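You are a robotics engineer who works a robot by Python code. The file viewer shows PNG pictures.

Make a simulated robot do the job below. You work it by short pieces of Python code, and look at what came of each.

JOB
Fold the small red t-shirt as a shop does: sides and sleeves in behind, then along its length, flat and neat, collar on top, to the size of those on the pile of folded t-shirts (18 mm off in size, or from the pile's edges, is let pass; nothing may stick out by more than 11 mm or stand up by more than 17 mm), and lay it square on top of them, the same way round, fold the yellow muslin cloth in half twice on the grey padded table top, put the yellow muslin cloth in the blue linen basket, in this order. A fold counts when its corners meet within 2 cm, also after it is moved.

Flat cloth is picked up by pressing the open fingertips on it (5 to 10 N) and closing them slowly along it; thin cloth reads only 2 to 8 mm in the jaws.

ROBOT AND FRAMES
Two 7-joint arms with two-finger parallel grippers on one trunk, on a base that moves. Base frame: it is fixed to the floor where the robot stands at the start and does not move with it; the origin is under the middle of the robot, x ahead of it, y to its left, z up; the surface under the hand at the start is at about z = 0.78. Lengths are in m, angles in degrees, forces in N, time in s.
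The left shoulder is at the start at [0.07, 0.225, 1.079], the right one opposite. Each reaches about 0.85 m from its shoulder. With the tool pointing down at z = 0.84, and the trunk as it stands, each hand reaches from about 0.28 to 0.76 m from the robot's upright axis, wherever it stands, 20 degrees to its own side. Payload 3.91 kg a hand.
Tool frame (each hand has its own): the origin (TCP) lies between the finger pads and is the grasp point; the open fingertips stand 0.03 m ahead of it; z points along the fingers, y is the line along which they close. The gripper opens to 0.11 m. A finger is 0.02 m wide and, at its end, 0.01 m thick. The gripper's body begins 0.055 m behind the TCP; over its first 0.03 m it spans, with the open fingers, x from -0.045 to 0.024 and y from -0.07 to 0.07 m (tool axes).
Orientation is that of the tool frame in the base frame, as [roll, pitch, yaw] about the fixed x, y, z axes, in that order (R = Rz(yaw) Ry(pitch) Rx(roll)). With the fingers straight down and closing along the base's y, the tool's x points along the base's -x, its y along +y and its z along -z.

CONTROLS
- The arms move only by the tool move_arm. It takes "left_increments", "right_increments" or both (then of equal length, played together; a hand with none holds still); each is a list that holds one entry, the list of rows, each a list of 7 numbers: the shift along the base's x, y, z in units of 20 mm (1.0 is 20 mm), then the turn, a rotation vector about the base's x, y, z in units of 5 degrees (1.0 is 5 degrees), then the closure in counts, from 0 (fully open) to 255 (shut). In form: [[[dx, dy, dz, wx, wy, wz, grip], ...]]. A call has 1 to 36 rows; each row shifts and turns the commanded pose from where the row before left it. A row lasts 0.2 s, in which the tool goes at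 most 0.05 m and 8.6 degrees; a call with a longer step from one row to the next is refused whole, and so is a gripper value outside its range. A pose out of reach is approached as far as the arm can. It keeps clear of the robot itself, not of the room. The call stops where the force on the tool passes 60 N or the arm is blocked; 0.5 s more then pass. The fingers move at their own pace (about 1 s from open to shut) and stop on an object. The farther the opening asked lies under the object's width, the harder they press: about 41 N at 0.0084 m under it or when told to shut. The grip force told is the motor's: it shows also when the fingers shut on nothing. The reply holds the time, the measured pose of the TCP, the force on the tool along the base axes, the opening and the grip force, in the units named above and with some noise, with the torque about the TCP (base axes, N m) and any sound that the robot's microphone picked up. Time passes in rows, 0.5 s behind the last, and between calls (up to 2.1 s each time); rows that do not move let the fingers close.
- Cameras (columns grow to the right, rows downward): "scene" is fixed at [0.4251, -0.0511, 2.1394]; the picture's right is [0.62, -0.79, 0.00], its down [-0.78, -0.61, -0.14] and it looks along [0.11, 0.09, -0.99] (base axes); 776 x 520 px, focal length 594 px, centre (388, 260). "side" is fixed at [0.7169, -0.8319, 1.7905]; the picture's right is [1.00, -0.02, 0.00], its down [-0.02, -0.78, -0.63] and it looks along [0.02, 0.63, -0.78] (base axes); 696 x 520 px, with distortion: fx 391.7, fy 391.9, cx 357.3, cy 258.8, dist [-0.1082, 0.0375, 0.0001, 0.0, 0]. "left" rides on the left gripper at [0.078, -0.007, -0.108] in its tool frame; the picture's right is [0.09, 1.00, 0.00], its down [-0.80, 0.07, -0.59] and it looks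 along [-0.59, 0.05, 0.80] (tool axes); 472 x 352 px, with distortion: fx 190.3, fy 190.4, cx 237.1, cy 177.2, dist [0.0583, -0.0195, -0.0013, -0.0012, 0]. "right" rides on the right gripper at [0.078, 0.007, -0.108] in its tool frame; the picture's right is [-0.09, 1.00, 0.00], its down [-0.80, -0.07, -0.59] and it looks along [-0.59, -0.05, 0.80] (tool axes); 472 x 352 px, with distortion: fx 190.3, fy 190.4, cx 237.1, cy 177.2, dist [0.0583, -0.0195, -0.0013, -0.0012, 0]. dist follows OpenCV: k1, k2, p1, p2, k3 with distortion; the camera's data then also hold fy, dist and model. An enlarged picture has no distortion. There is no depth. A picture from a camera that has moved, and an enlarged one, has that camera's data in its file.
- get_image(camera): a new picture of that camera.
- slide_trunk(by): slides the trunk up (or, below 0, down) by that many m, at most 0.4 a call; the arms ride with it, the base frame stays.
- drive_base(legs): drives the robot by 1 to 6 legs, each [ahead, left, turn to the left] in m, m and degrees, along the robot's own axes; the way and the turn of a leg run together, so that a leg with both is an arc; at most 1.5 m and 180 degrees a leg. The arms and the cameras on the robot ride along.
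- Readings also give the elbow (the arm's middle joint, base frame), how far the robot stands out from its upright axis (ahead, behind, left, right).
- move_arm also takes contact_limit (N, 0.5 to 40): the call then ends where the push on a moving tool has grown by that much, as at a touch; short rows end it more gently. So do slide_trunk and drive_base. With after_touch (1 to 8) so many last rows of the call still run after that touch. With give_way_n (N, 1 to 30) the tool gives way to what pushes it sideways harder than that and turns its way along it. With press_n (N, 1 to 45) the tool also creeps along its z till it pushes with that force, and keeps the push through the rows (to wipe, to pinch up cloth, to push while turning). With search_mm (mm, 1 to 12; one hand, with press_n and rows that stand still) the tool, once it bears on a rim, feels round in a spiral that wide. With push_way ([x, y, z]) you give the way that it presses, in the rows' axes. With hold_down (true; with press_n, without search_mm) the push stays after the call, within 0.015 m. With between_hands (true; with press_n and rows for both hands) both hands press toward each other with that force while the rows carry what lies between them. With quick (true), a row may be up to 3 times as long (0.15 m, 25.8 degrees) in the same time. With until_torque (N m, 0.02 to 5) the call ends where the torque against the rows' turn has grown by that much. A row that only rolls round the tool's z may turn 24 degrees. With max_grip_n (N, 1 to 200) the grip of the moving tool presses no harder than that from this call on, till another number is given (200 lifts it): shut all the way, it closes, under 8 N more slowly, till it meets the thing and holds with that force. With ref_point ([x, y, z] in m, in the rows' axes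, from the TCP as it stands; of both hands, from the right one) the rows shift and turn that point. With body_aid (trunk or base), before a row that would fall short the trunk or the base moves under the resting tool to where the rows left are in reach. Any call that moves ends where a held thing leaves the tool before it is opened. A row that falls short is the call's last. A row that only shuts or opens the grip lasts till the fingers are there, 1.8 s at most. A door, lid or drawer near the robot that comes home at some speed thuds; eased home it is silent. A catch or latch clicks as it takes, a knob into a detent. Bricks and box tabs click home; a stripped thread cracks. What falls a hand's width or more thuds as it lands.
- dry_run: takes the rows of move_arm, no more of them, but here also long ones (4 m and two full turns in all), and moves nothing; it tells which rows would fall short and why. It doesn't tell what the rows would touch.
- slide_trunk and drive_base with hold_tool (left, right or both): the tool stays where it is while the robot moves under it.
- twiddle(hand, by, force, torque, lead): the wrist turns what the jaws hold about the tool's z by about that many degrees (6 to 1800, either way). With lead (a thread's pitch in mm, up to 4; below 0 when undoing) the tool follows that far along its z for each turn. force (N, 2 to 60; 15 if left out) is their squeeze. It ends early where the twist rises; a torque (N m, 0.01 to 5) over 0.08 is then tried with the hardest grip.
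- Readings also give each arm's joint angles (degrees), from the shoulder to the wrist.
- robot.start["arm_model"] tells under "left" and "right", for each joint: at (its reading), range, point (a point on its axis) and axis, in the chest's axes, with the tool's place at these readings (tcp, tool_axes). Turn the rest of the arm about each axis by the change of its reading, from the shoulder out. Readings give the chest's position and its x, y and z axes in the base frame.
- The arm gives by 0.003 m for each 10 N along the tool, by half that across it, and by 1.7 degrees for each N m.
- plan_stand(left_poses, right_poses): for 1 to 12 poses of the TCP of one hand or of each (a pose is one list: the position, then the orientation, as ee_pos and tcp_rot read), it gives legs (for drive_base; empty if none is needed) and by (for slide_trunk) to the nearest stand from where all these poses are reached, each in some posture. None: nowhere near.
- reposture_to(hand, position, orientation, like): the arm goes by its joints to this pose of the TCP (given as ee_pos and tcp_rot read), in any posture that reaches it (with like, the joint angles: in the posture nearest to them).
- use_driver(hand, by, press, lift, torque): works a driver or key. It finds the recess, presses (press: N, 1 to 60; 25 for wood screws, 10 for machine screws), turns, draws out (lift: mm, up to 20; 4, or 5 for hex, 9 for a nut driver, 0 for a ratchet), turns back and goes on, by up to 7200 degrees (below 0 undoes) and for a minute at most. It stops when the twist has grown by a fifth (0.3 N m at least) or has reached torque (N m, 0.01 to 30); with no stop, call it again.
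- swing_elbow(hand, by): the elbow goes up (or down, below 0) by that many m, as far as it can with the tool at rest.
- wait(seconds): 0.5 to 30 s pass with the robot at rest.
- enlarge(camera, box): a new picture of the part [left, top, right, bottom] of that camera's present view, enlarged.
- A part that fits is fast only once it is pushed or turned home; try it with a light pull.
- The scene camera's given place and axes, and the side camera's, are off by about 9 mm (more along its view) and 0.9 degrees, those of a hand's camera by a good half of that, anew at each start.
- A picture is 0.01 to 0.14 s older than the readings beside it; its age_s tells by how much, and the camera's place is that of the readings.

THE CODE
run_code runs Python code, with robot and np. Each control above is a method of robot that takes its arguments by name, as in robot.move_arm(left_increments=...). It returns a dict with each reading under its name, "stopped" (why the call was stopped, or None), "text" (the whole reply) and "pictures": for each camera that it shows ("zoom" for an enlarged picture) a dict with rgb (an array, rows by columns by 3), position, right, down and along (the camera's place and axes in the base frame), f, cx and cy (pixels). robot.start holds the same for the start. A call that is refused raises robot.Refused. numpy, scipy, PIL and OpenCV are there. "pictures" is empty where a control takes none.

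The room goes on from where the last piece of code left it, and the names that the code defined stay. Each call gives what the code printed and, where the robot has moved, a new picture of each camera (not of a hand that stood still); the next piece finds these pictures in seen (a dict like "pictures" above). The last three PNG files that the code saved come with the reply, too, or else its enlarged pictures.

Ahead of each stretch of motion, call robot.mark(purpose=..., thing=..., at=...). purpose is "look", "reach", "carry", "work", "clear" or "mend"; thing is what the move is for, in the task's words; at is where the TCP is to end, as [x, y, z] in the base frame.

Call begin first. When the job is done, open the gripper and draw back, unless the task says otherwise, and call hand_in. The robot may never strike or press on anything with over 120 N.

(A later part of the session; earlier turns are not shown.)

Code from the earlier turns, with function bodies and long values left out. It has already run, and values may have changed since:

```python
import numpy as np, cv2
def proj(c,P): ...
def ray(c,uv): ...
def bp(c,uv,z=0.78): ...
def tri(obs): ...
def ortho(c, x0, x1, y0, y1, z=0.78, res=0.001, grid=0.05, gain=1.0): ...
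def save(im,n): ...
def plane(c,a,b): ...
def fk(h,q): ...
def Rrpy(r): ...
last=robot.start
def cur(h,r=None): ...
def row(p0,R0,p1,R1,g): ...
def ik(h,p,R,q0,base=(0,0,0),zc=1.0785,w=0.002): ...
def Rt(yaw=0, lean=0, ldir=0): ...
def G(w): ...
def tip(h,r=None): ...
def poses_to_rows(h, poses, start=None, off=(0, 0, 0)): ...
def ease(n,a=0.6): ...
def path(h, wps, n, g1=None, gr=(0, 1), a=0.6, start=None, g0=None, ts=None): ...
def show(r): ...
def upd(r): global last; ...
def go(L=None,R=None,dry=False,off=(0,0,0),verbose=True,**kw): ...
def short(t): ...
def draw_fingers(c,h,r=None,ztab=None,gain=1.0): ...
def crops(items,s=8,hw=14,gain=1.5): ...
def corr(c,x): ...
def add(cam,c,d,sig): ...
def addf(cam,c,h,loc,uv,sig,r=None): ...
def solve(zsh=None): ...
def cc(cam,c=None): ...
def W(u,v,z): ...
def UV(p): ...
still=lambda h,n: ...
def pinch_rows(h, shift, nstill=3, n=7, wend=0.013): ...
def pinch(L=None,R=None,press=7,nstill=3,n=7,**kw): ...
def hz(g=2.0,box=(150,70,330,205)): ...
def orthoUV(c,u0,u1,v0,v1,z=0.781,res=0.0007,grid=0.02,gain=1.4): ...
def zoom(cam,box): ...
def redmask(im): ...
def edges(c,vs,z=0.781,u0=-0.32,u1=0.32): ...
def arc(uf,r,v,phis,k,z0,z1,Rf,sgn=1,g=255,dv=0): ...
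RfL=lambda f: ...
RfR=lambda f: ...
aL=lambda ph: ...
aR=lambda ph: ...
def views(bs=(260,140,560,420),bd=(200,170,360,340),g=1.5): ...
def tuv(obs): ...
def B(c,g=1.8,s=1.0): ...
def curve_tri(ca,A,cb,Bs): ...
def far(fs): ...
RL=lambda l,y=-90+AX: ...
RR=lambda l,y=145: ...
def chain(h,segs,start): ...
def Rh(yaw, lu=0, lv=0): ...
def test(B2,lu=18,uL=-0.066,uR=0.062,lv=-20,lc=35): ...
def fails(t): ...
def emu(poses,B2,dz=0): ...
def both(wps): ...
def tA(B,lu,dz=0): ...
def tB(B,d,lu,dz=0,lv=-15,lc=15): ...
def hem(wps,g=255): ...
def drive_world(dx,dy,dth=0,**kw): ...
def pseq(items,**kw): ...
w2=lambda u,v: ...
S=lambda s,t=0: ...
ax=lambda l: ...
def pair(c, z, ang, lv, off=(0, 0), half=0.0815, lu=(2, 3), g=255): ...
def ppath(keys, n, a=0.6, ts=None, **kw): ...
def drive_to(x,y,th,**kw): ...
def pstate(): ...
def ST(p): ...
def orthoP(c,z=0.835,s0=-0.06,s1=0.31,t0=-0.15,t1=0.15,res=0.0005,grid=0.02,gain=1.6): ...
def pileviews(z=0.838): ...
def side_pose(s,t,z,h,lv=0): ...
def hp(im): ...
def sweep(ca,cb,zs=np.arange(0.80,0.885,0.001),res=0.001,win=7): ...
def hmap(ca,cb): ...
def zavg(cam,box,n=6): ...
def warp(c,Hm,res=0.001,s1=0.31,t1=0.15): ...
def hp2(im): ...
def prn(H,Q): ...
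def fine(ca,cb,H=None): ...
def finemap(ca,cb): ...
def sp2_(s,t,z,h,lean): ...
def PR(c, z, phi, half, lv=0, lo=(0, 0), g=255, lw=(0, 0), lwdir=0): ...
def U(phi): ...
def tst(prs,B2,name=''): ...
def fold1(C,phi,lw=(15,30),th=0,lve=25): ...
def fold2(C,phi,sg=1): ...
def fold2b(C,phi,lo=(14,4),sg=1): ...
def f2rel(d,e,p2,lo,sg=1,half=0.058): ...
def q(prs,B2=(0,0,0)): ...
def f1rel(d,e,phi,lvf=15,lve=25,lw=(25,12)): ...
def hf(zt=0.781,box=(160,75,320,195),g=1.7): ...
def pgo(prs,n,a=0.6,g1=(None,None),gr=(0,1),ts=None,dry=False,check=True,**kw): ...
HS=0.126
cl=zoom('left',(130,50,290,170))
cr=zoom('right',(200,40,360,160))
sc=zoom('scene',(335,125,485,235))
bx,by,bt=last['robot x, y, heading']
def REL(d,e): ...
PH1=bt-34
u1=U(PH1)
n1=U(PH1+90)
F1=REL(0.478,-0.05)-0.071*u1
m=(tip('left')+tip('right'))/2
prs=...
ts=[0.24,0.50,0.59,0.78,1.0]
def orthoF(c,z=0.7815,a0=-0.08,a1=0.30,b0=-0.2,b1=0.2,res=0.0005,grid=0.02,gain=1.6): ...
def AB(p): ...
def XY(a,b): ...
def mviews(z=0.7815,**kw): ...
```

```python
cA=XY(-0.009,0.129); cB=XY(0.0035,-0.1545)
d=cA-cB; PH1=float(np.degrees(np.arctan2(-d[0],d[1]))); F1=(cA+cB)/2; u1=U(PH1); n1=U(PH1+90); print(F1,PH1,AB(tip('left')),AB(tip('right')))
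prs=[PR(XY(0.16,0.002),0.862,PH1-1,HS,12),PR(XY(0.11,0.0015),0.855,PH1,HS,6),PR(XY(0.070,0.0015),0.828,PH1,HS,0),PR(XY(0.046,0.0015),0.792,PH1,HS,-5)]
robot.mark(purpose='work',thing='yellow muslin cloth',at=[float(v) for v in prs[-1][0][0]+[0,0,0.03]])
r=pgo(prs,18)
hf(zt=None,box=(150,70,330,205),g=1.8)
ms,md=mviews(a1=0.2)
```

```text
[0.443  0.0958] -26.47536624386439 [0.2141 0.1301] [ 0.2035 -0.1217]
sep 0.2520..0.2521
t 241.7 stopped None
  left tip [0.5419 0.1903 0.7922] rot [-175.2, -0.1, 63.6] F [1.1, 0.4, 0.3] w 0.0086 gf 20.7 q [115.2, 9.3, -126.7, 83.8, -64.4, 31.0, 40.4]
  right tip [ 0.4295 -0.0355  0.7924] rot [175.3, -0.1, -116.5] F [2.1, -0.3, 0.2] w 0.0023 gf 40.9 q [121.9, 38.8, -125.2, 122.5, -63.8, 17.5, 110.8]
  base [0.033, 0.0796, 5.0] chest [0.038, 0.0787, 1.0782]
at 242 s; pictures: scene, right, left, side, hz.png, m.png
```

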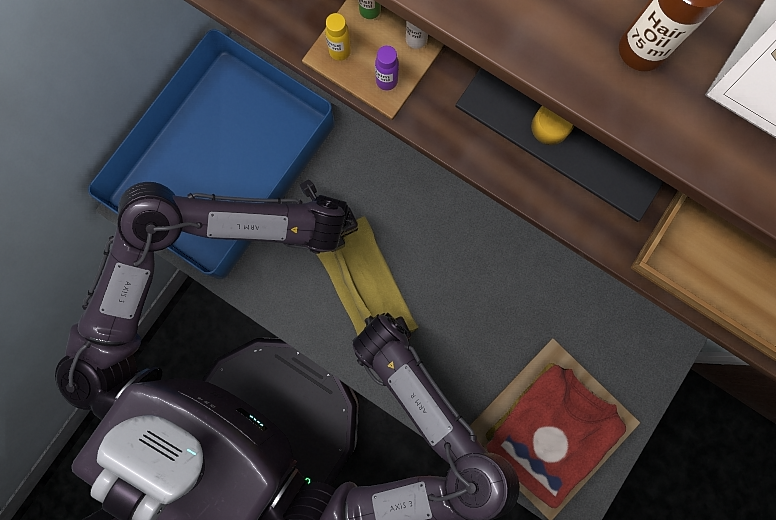

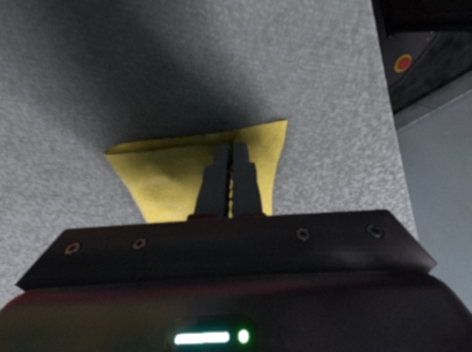

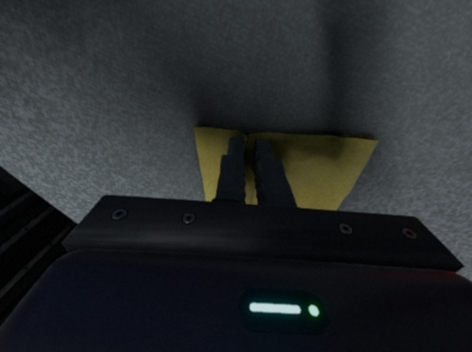

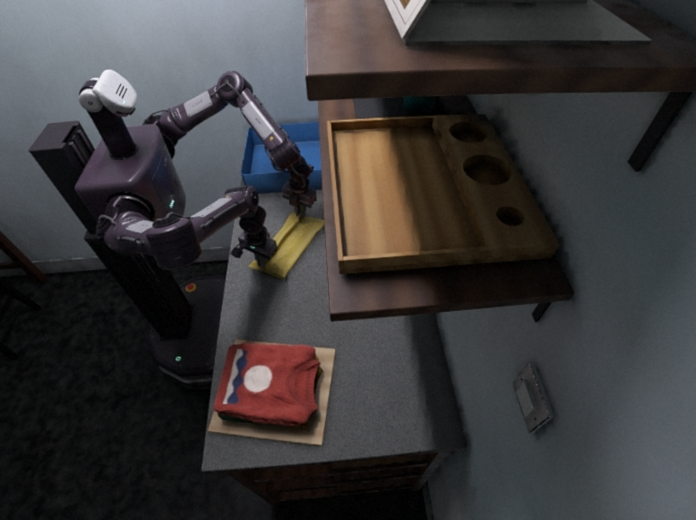

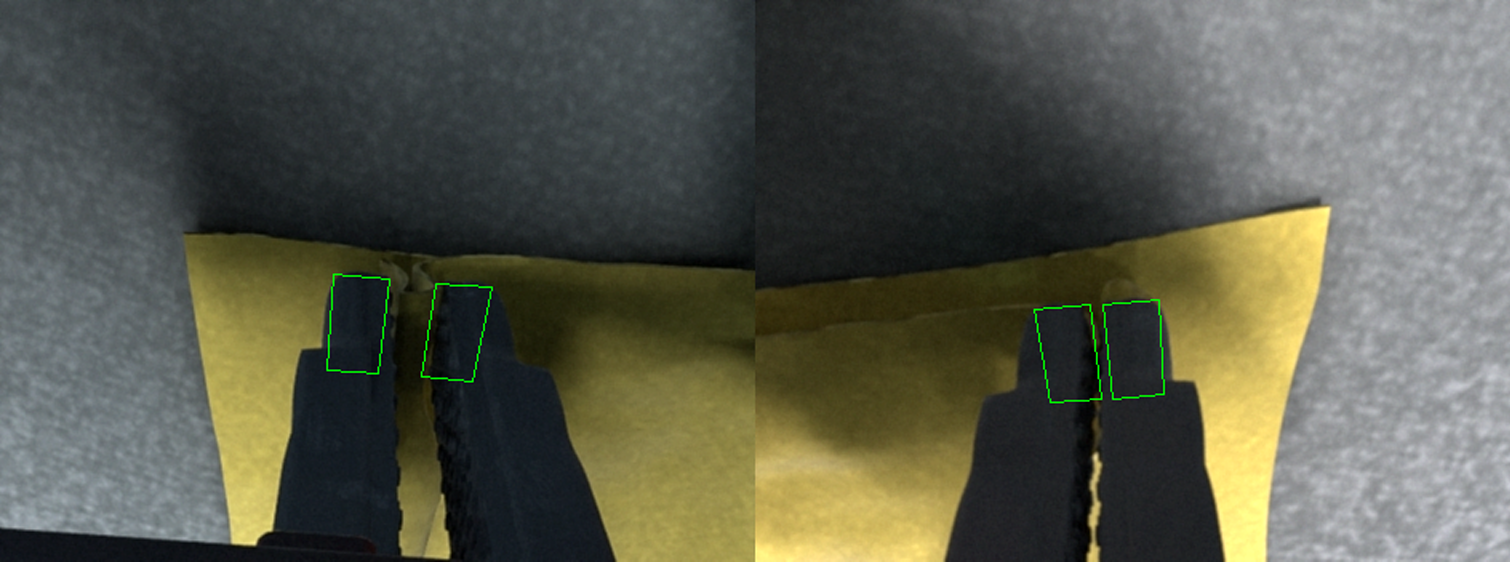

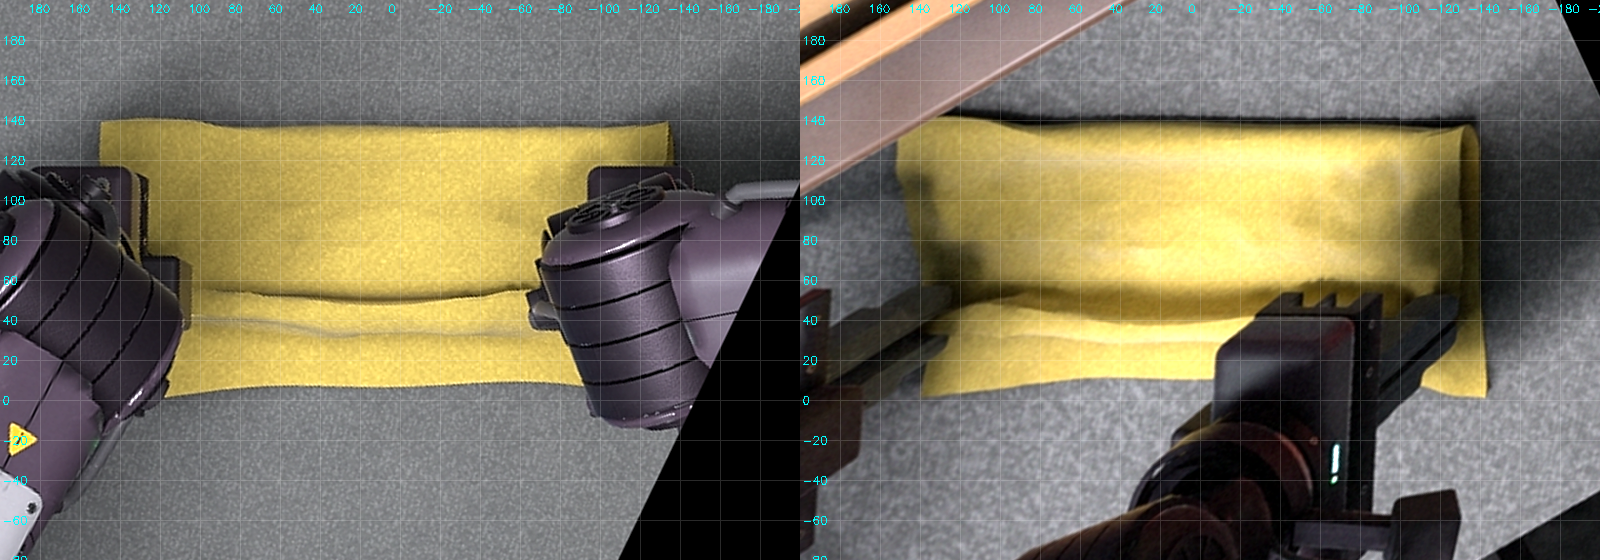

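```python
def rel_rows(h,dirv,w1,n=5,side=np.zeros(3),dz=0.0,lag=1):
    # open to w1 over n rows; the hand moves along dirv by half the opening so that one finger stays
    w0=last[h+'_gripper_width']; p0=tip(h); R0=cur(h)[1]; ws=np.linspace(max(w0,0.012)+0.002,w1,n); out=[]
    for i in range(n+lag):
        w=ws[min(i,n-1)]; wl=w0 if i<lag else ws[i-lag]; k=(wl-w0)/(w1-w0)
        out.append((p0+np.array(dirv)*(wl-w0)/2+side*min(1,(i+1)/2)+[0,0,dz*k],R0,G(w)))
    return out
um=np.r_[-u1,0]; nn=np.r_[n1,0]
L=rel_rows('left',um,0.056,side=-0.001*nn); R=rel_rows('right',um,0.056,side=-0.004*nn)
L+=path('left',[(L[-1][0]+0.004*um+[0,0,0.02],L[-1][1]),(L[-1][0]+0.006*um+0.012*nn+[0,0,0.06],L[-1][1])],5,start=L[-1][:2],g0=L[-1][2])
R+=path('right',[(R[-1][0]+0.004*um+[0,0,0.02],R[-1][1]),(R[-1][0]+0.006*um+[0,0,0.06],R[-1][1])],5,start=R[-1][:2],g0=R[-1][2])
t=go(L,R,dry=True); print(short(t))
if not fails(t):
    robot.mark(purpose='clear',thing='yellow muslin cloth',at=[float(v) for v in L[-1][0]+[0,0,0.03]])
    go(L,R)
    hf(zt=None,box=(150,70,330,205),g=1.8)
    ms,md=mviews(a1=0.2)
```

```text
OK
t 244.5 stopped None
  left tip [0.5201 0.2139 0.8524] rot [-175.2, 0.1, 63.6] F [1.2, 1.1, -2.2] w 0.0566 gf 0.0 q [122.9, 16.1, -123.6, 91.6, -69.8, 33.8, 39.1]
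  right tip [ 0.3984 -0.0245  0.8527] rot [175.2, -0.1, -116.5] F [0.4, 1.1, -2.4] w 0.0562 gf 0.0 q [129.3, 40.6, -118.2, 129.1, -68.5, 25.8, 117.2]
  base [0.033, 0.0796, 5.0] chest [0.0377, 0.0789, 1.0785]
at 244 s; pictures: scene, right, left, side, hz.png, m.png
```

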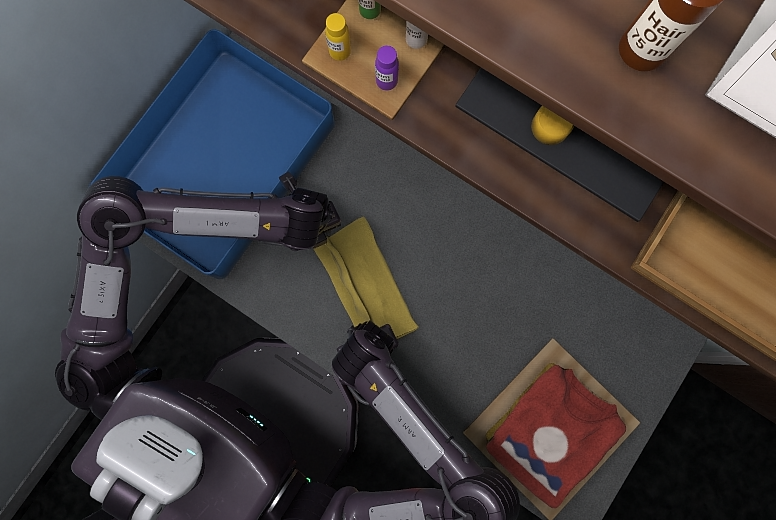

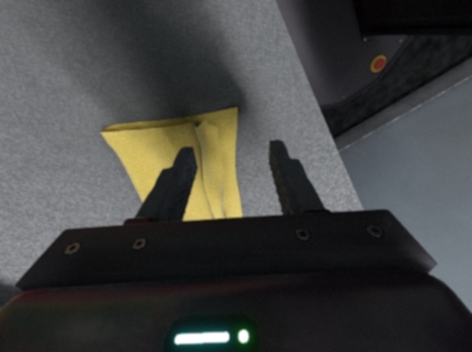

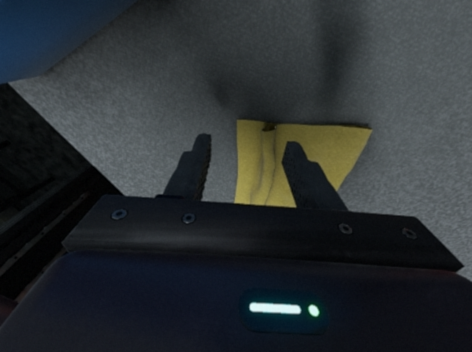

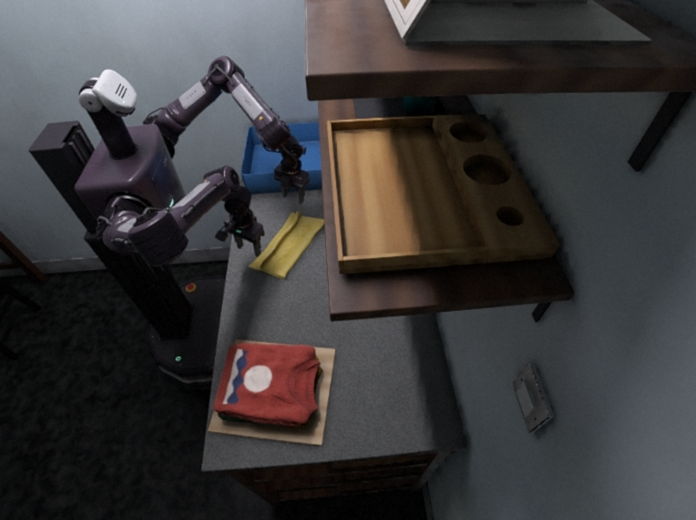

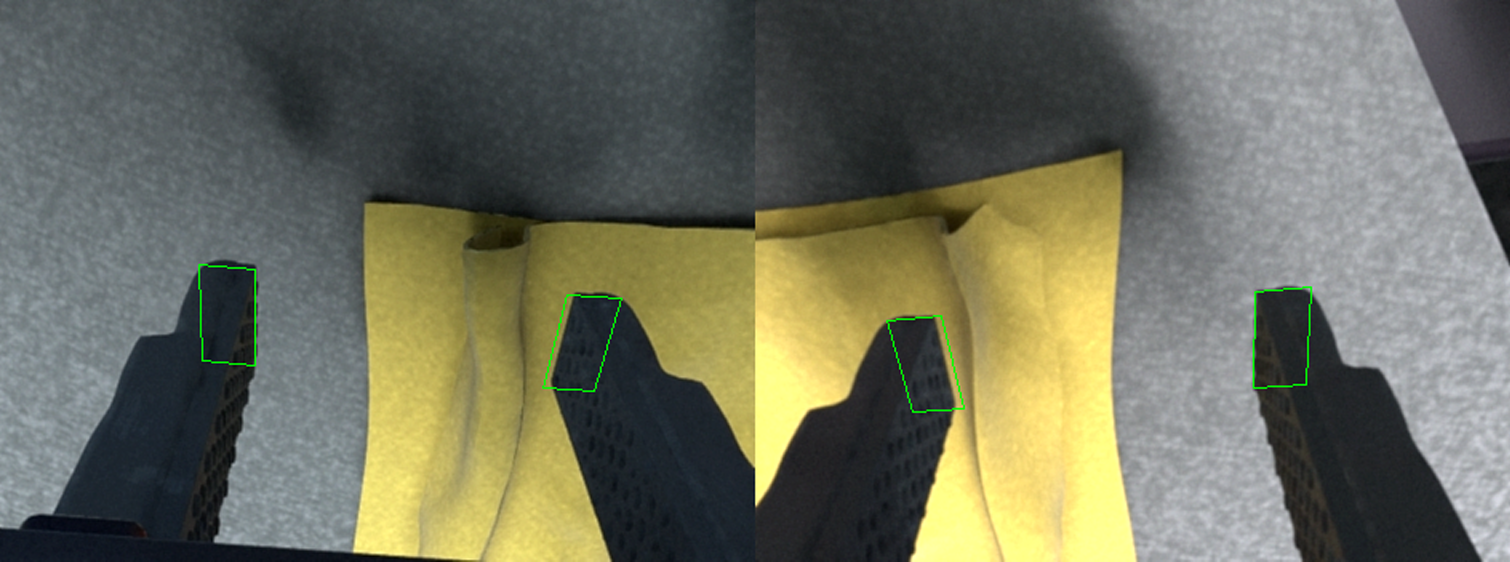

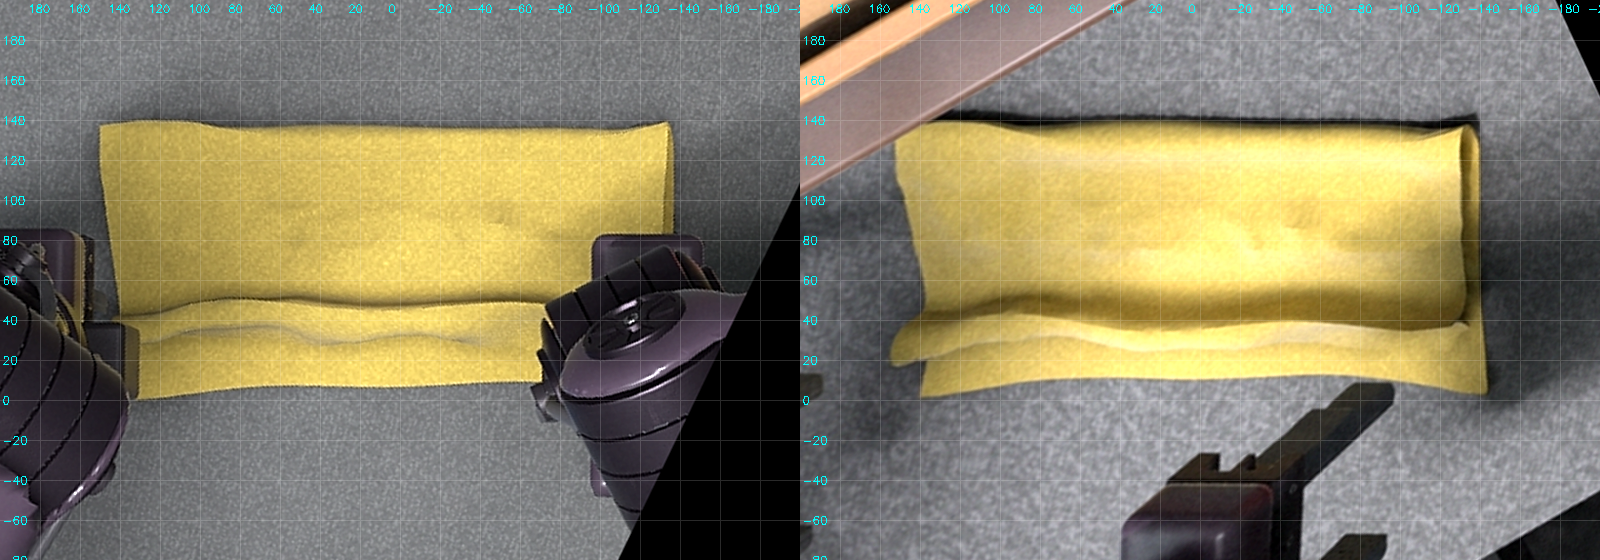

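```python
cl=zavg('left',(228,105,308,165),4); cr=zavg('right',(170,95,250,155),4); sd=zavg('side',(240,200,340,290),4); sc=zavg('scene',(300,205,430,345),4)
def enh(c,s=1.5,lo=1,hi=99.8,gam=1.0):
    im=c['rgb'].astype(float); a,b=np.percentile(im,[lo,hi]); im=np.clip((im-a)/(b-a),0,1)**gam*255
    return cv2.resize(im.astype(np.uint8),None,fx=s,fy=s,interpolation=cv2.INTER_CUBIC)
save(np.hstack([enh(cl,1.7),enh(cr,1.7)]),'h.png'); save(enh(sd,1.8),'p2.png'); save(enh(sc,1.8),'p1.png')
```

```text
at 244 s; pictures: h.png, p2.png, p1.png
```

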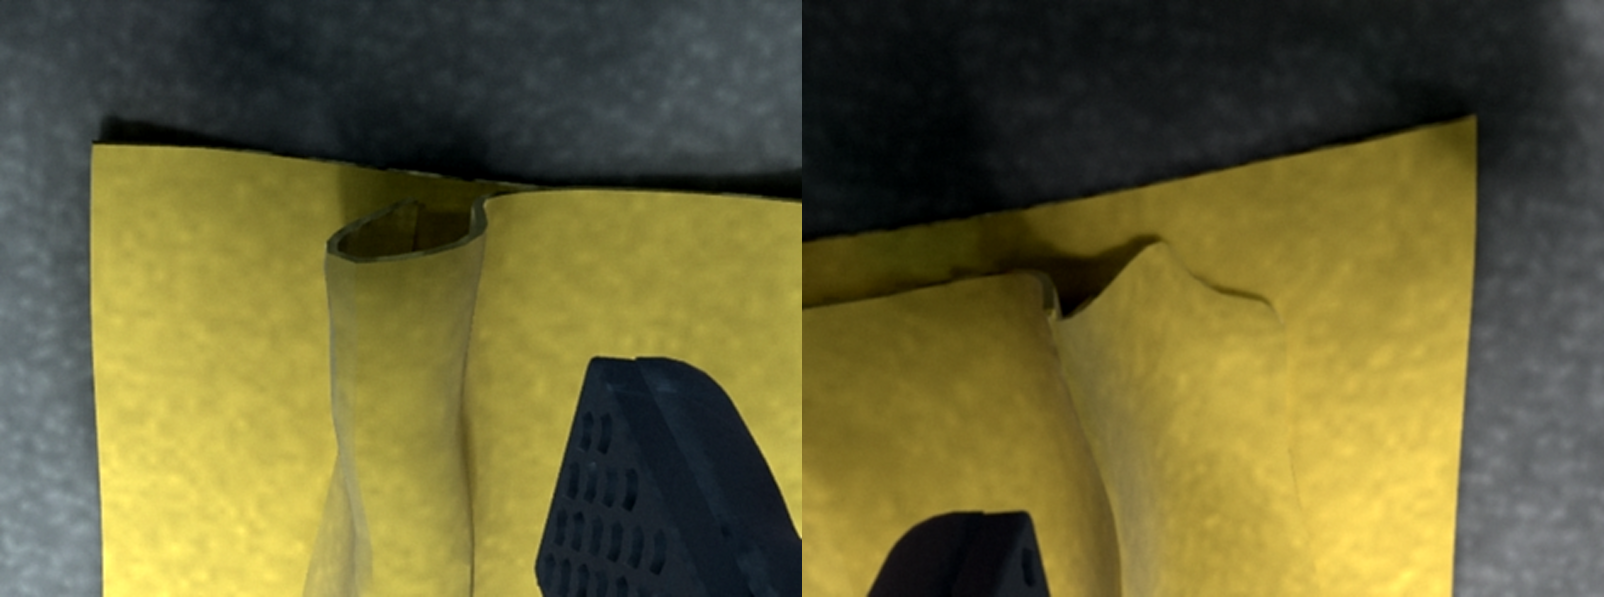

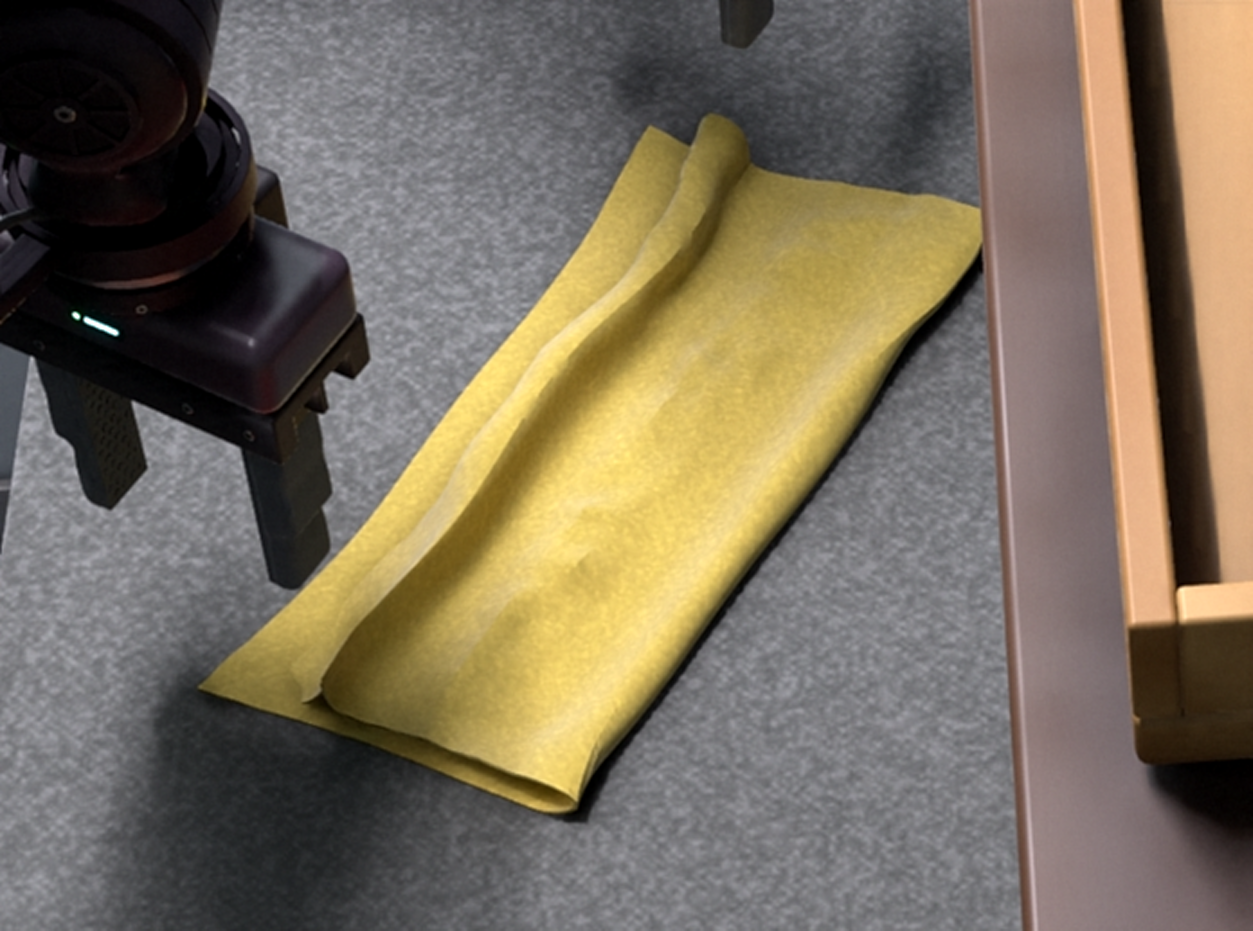

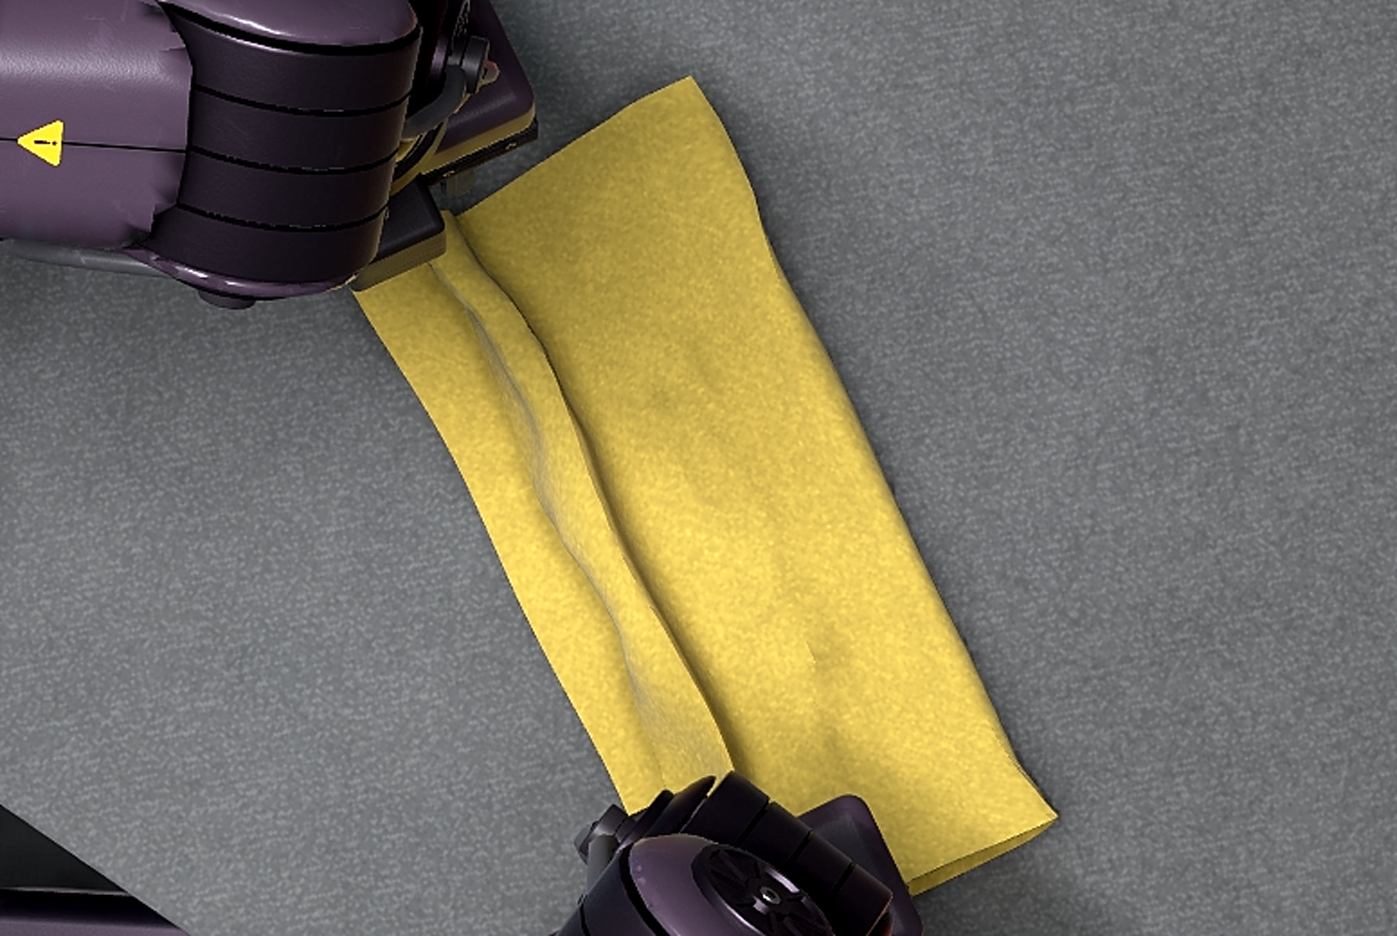

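```python
def P3(p): return np.round(np.r_[AB(p),np.array(p).reshape(-1)[2]],4)
k=1.7
print('R lower corner',P3(bp(cr,((1476-802)/k,116/k),0.7825)))
print('R upper corner',P3(bp(cr,((1275-802)/k,305/k),0.785)))
for nm,a_,b_ in (('R bump',(1160-802,240),(305,700)),('R apex',(1062-802,318),(322,684)),('R lower',(1476-802,116),(199,687))):
    P,e=tri([(cr,np.array(a_)/k),(sd,np.array(b_)/1.8)]); print(nm,P3(P),e)
print('R inner base',P3(bp(cr,((1030-802)/k,272/k),0.786)))
print('L lower corner',P3(bp(cl,(93/k,144/k),0.7825)), P3(bp(sd,(650/1.8,125/1.8),0.7825)))
print('L upper corner',P3(bp(cl,(415/k,200/k),0.784)))
print('L inner base',P3(bp(cl,(500/k,195/k),0.785)))
for nm,a_,b_ in (('L top',(380,258),(712,114)),('L lower',(93,144),(650,125))):
    P,e=tri([(cl,np.array(a_)/k),(sd,np.array(b_)/1.8)]); print(nm,P3(P),e)
print('L outer',P3(bp(cl,(328/k,245/k),0.798)),'L inner top',P3(bp(cl,(478/k,232/k),0.798)))
```

```text
R lower corner [ 0.0023 -0.1436  0.7825]
R upper corner [ 0.0254 -0.1272  0.785 ]
R bump [ 0.0368 -0.1336  0.7808] [array([-0.3,  2.5]), array([-0.4,  0.7])]
R apex [ 0.0462 -0.1323  0.794 ] [array([ 0.4, -3.8]), array([ 0.8, -0.8])]
R lower [ 0.0022 -0.1426  0.7796] [array([-0.4,  1.5]), array([-0.3,  0.4])]
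R inner base [ 0.05  -0.134  0.786]
L lower corner [0.0027 0.138  0.7825] [0.0031 0.1388 0.7825]
L upper corner [0.0382 0.1365 0.784 ]
L inner base [0.0469 0.1385 0.785 ]
L top [0.0333 0.1366 0.8021] [array([-2.8,  1.2]), array([0.9, 0.2])]
L lower [0.003  0.1383 0.783 ] [array([ 1.6, -0.7]), array([-0.4,  0.1])]
L outer [0.0286 0.136  0.798 ] L inner top [0.0434 0.1392 0.798 ]
at 244 s; pictures: none, as the robot has not moved
```

```python
(_,RL1,_),(_,RR1,_)=PR((0,0),0,PH1,0.128)
def PL(a,b,z,R=None): return (np.r_[XY(a,b),z],RL1 if R is None else R)
def PRt(a,b,z,R=None): return (np.r_[XY(a,b),z],RR1 if R is None else R)
L=path('left',[PL(0.037,0.127,0.815),PL(0.037,0.126,0.790)],7,g1=G(0.042),gr=(0,0.4))
R=path('right',[PRt(0.045,-0.121,0.82),PRt(0.047,-0.121,0.802)],7,g1=G(0.026),gr=(0,0.5))
gs=[G(0.03),G(0.02),G(0.012),255,255,255]
L+=[(L[-1][0],RL1,g) for g in gs]; R+=[R[-1]]*len(gs)
L2=path('left',[PL(0.035,0.126,0.803)],3,start=L[-1][:2],g0=255); R2=[R[-1]]*3
t=go(L+L2,R+R2,dry=True); print(short(t))
if not fails(t):
    robot.mark(purpose='mend',thing='yellow muslin cloth',at=[float(v) for v in L[-1][0]+[0,0,0.03]])
    go(L,R)
    if last['left_gripper_width']>0.0012:
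        go(path('left',[PL(0.035,0.126,0.803)],3,a=0.3))
    hf(zt=0.784,box=(185,95,295,178),g=2.0)
    sd=zavg('side',(240,200,340,290),2); save(enh(sd,1.6),'p2.png')
```

```text
OK
t 248.2 stopped None
  left tip [0.5321 0.1913 0.7894] rot [-179.9, 0.0, 63.5] F [2.9, -0.3, -1.1] w 0.0023 gf 40.7 q [115.7, 15.0, -124.6, 92.1, -61.6, 23.6, 44.1]
  right tip [ 0.4307 -0.034   0.8014] rot [-179.9, -0.1, -116.5] F [0.0, 1.3, 0.0] w 0.0261 gf 0.0 q [123.9, 37.2, -124.4, 125.3, -65.0, 14.3, 114.5]
  base [0.033, 0.0796, 5.0] chest [0.0379, 0.0789, 1.0784]
t 249.1 stopped None
  left tip [0.531  0.1933 0.8033] rot [-180.0, 0.0, 63.5] F [2.5, -0.3, -0.2] w 0.0023 gf 41.0 q [117.3, 15.7, -123.9, 92.8, -62.8, 24.7, 43.9]
  right tip [ 0.4306 -0.034   0.8014] rot [-179.9, -0.1, -116.5] F [0.0, 1.3, 0.1] w 0.0261 gf 0.0 q [123.9, 37.2, -124.4, 125.3, -65.0, 14.3, 114.5]
  base [0.033, 0.0796, 5.0] chest [0.0378, 0.0789, 1.0784]
at 249 s; pictures: scene, right, left, side, hz.png, p2.png
```

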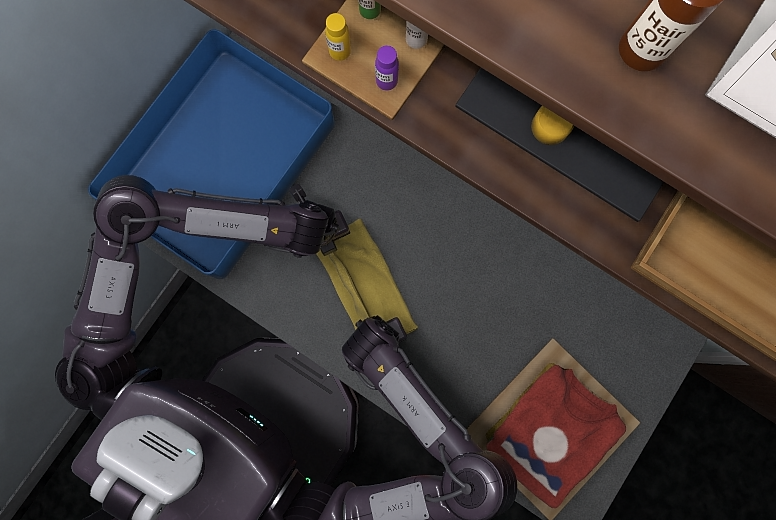

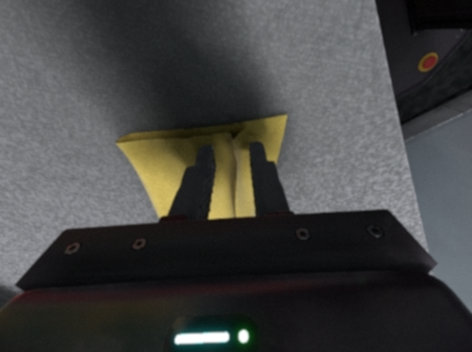

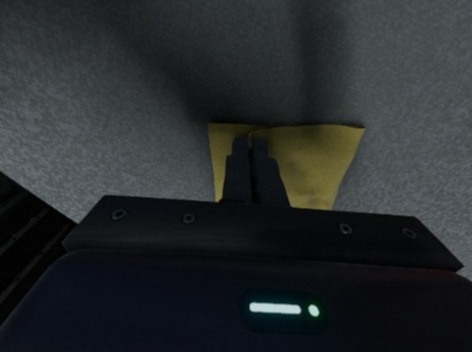

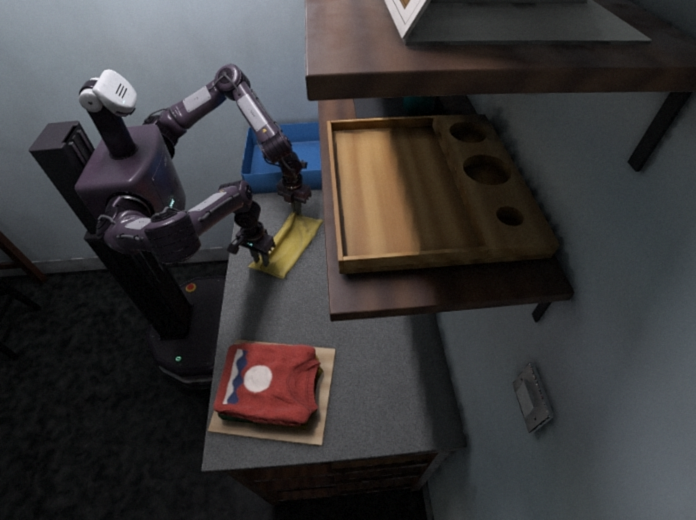

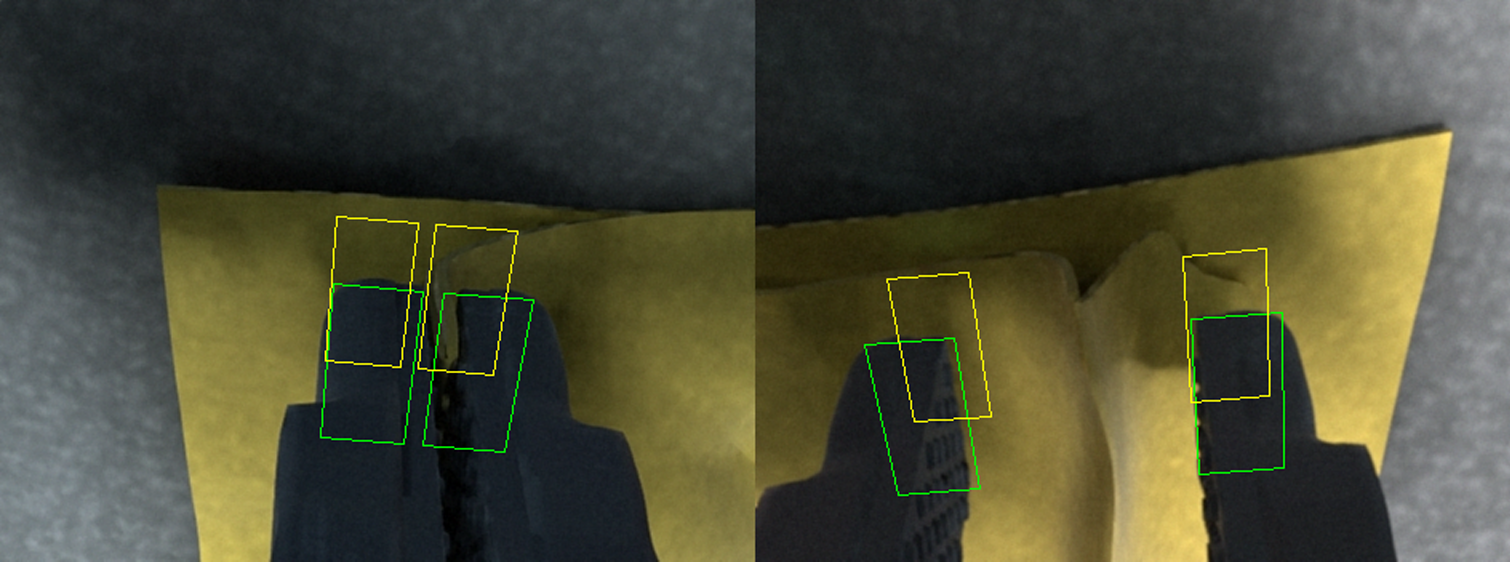

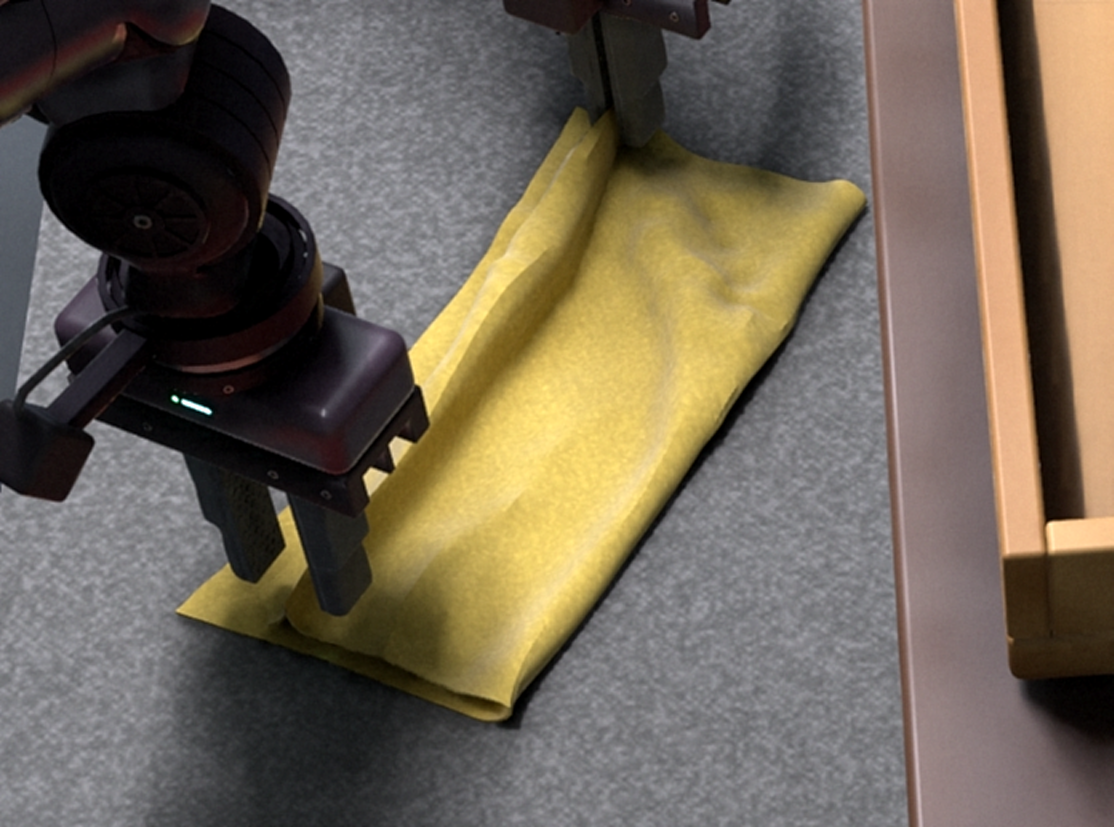

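```python
cl=zavg('left',(215,112,285,164),6); sd=zavg('side',(275,195,335,245),4); sc=zavg('scene',(300,205,400,290),3)
im=cl['rgb'].astype(float); im=np.clip(im/np.percentile(im[...,0],99.5),0,1)**0.9*255
save(cv2.resize(im.astype(np.uint8),None,fx=2.4,fy=2.4,interpolation=cv2.INTER_CUBIC),'h.png'); save(enh(sd,1.5),'p2.png')
ms,md=mviews(a1=0.2)
```

```text
at 249 s; pictures: h.png, p2.png, m.png
```

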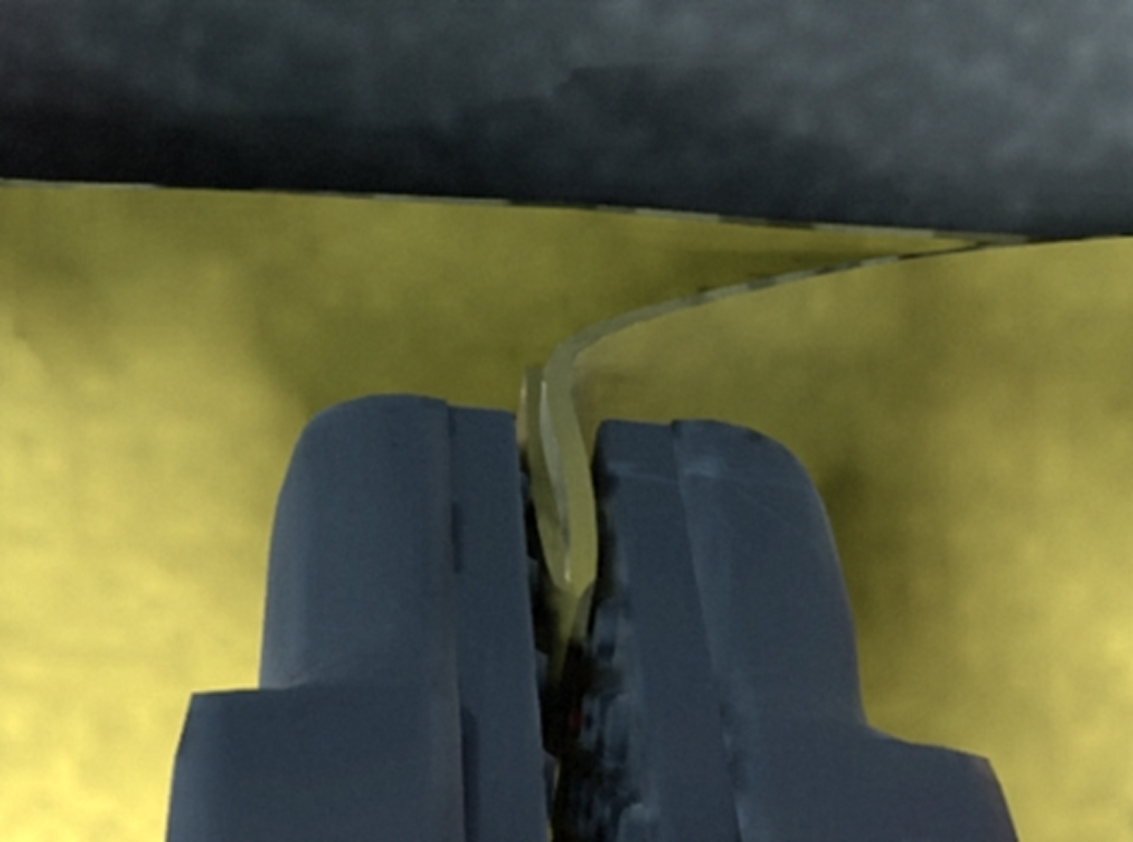

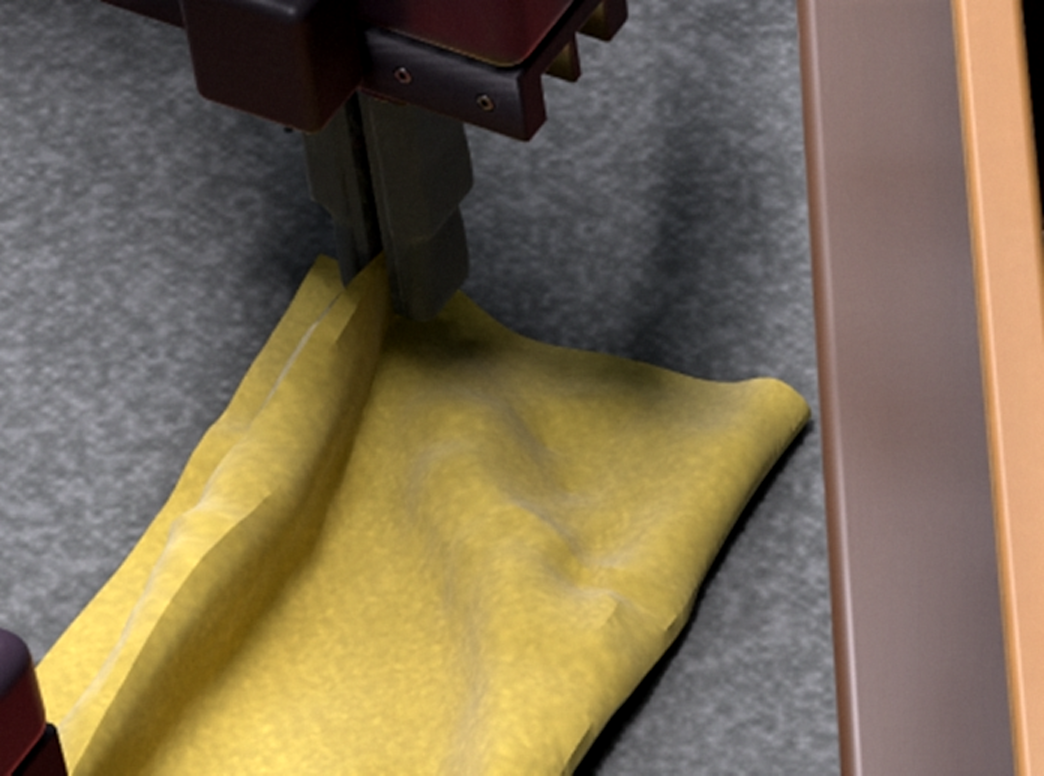

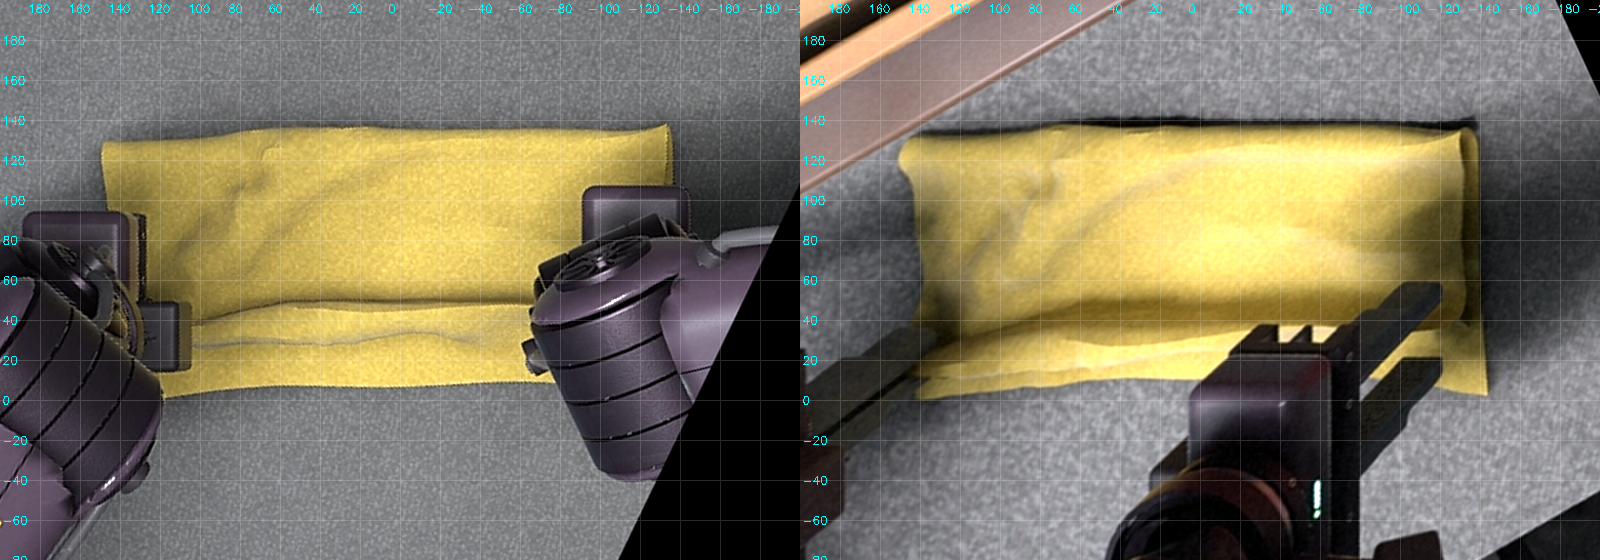

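```python
def leanpose(h,ac,b,zc,lv,w):
    # pose from the lowest corner of the inner (crease-side) finger; lv<0: fingers point outward
    R=PR((0,0),0,PH1,0.128,lv)[0 if h=='left' else 1][1]; s_=np.radians(-lv); k_=w/2+0.01
    return (np.r_[XY(ac-k_*np.cos(s_),b),zc+k_*np.sin(s_)],R)
for lv in (-35,-28,-22):
    p1=leanpose('left',0.053,0.127,0.7868,lv,0.0023); p2=leanpose('left',0.053,0.127,0.7868,lv,0.02); p3=leanpose('left',0.02,0.127,0.7865,lv,0.02)
    t=go([p1+(255,),p2+(G(0.02),),p3+(G(0.02),)],None,dry=True); print(lv,short(t),fails(t))
```

```text
-35 left row 1, 2, 3  short by 0.009 m and 11.0 {'left': ([1, 2, 3], 'joint 3, 5 at its end')}
-28 left row 1, 2  short by 0.004 m and 4.0 {'left': ([1, 2], 'joint 3, 5 at its end')}
-22 OK {}
at 249 s; pictures: scene, side
```

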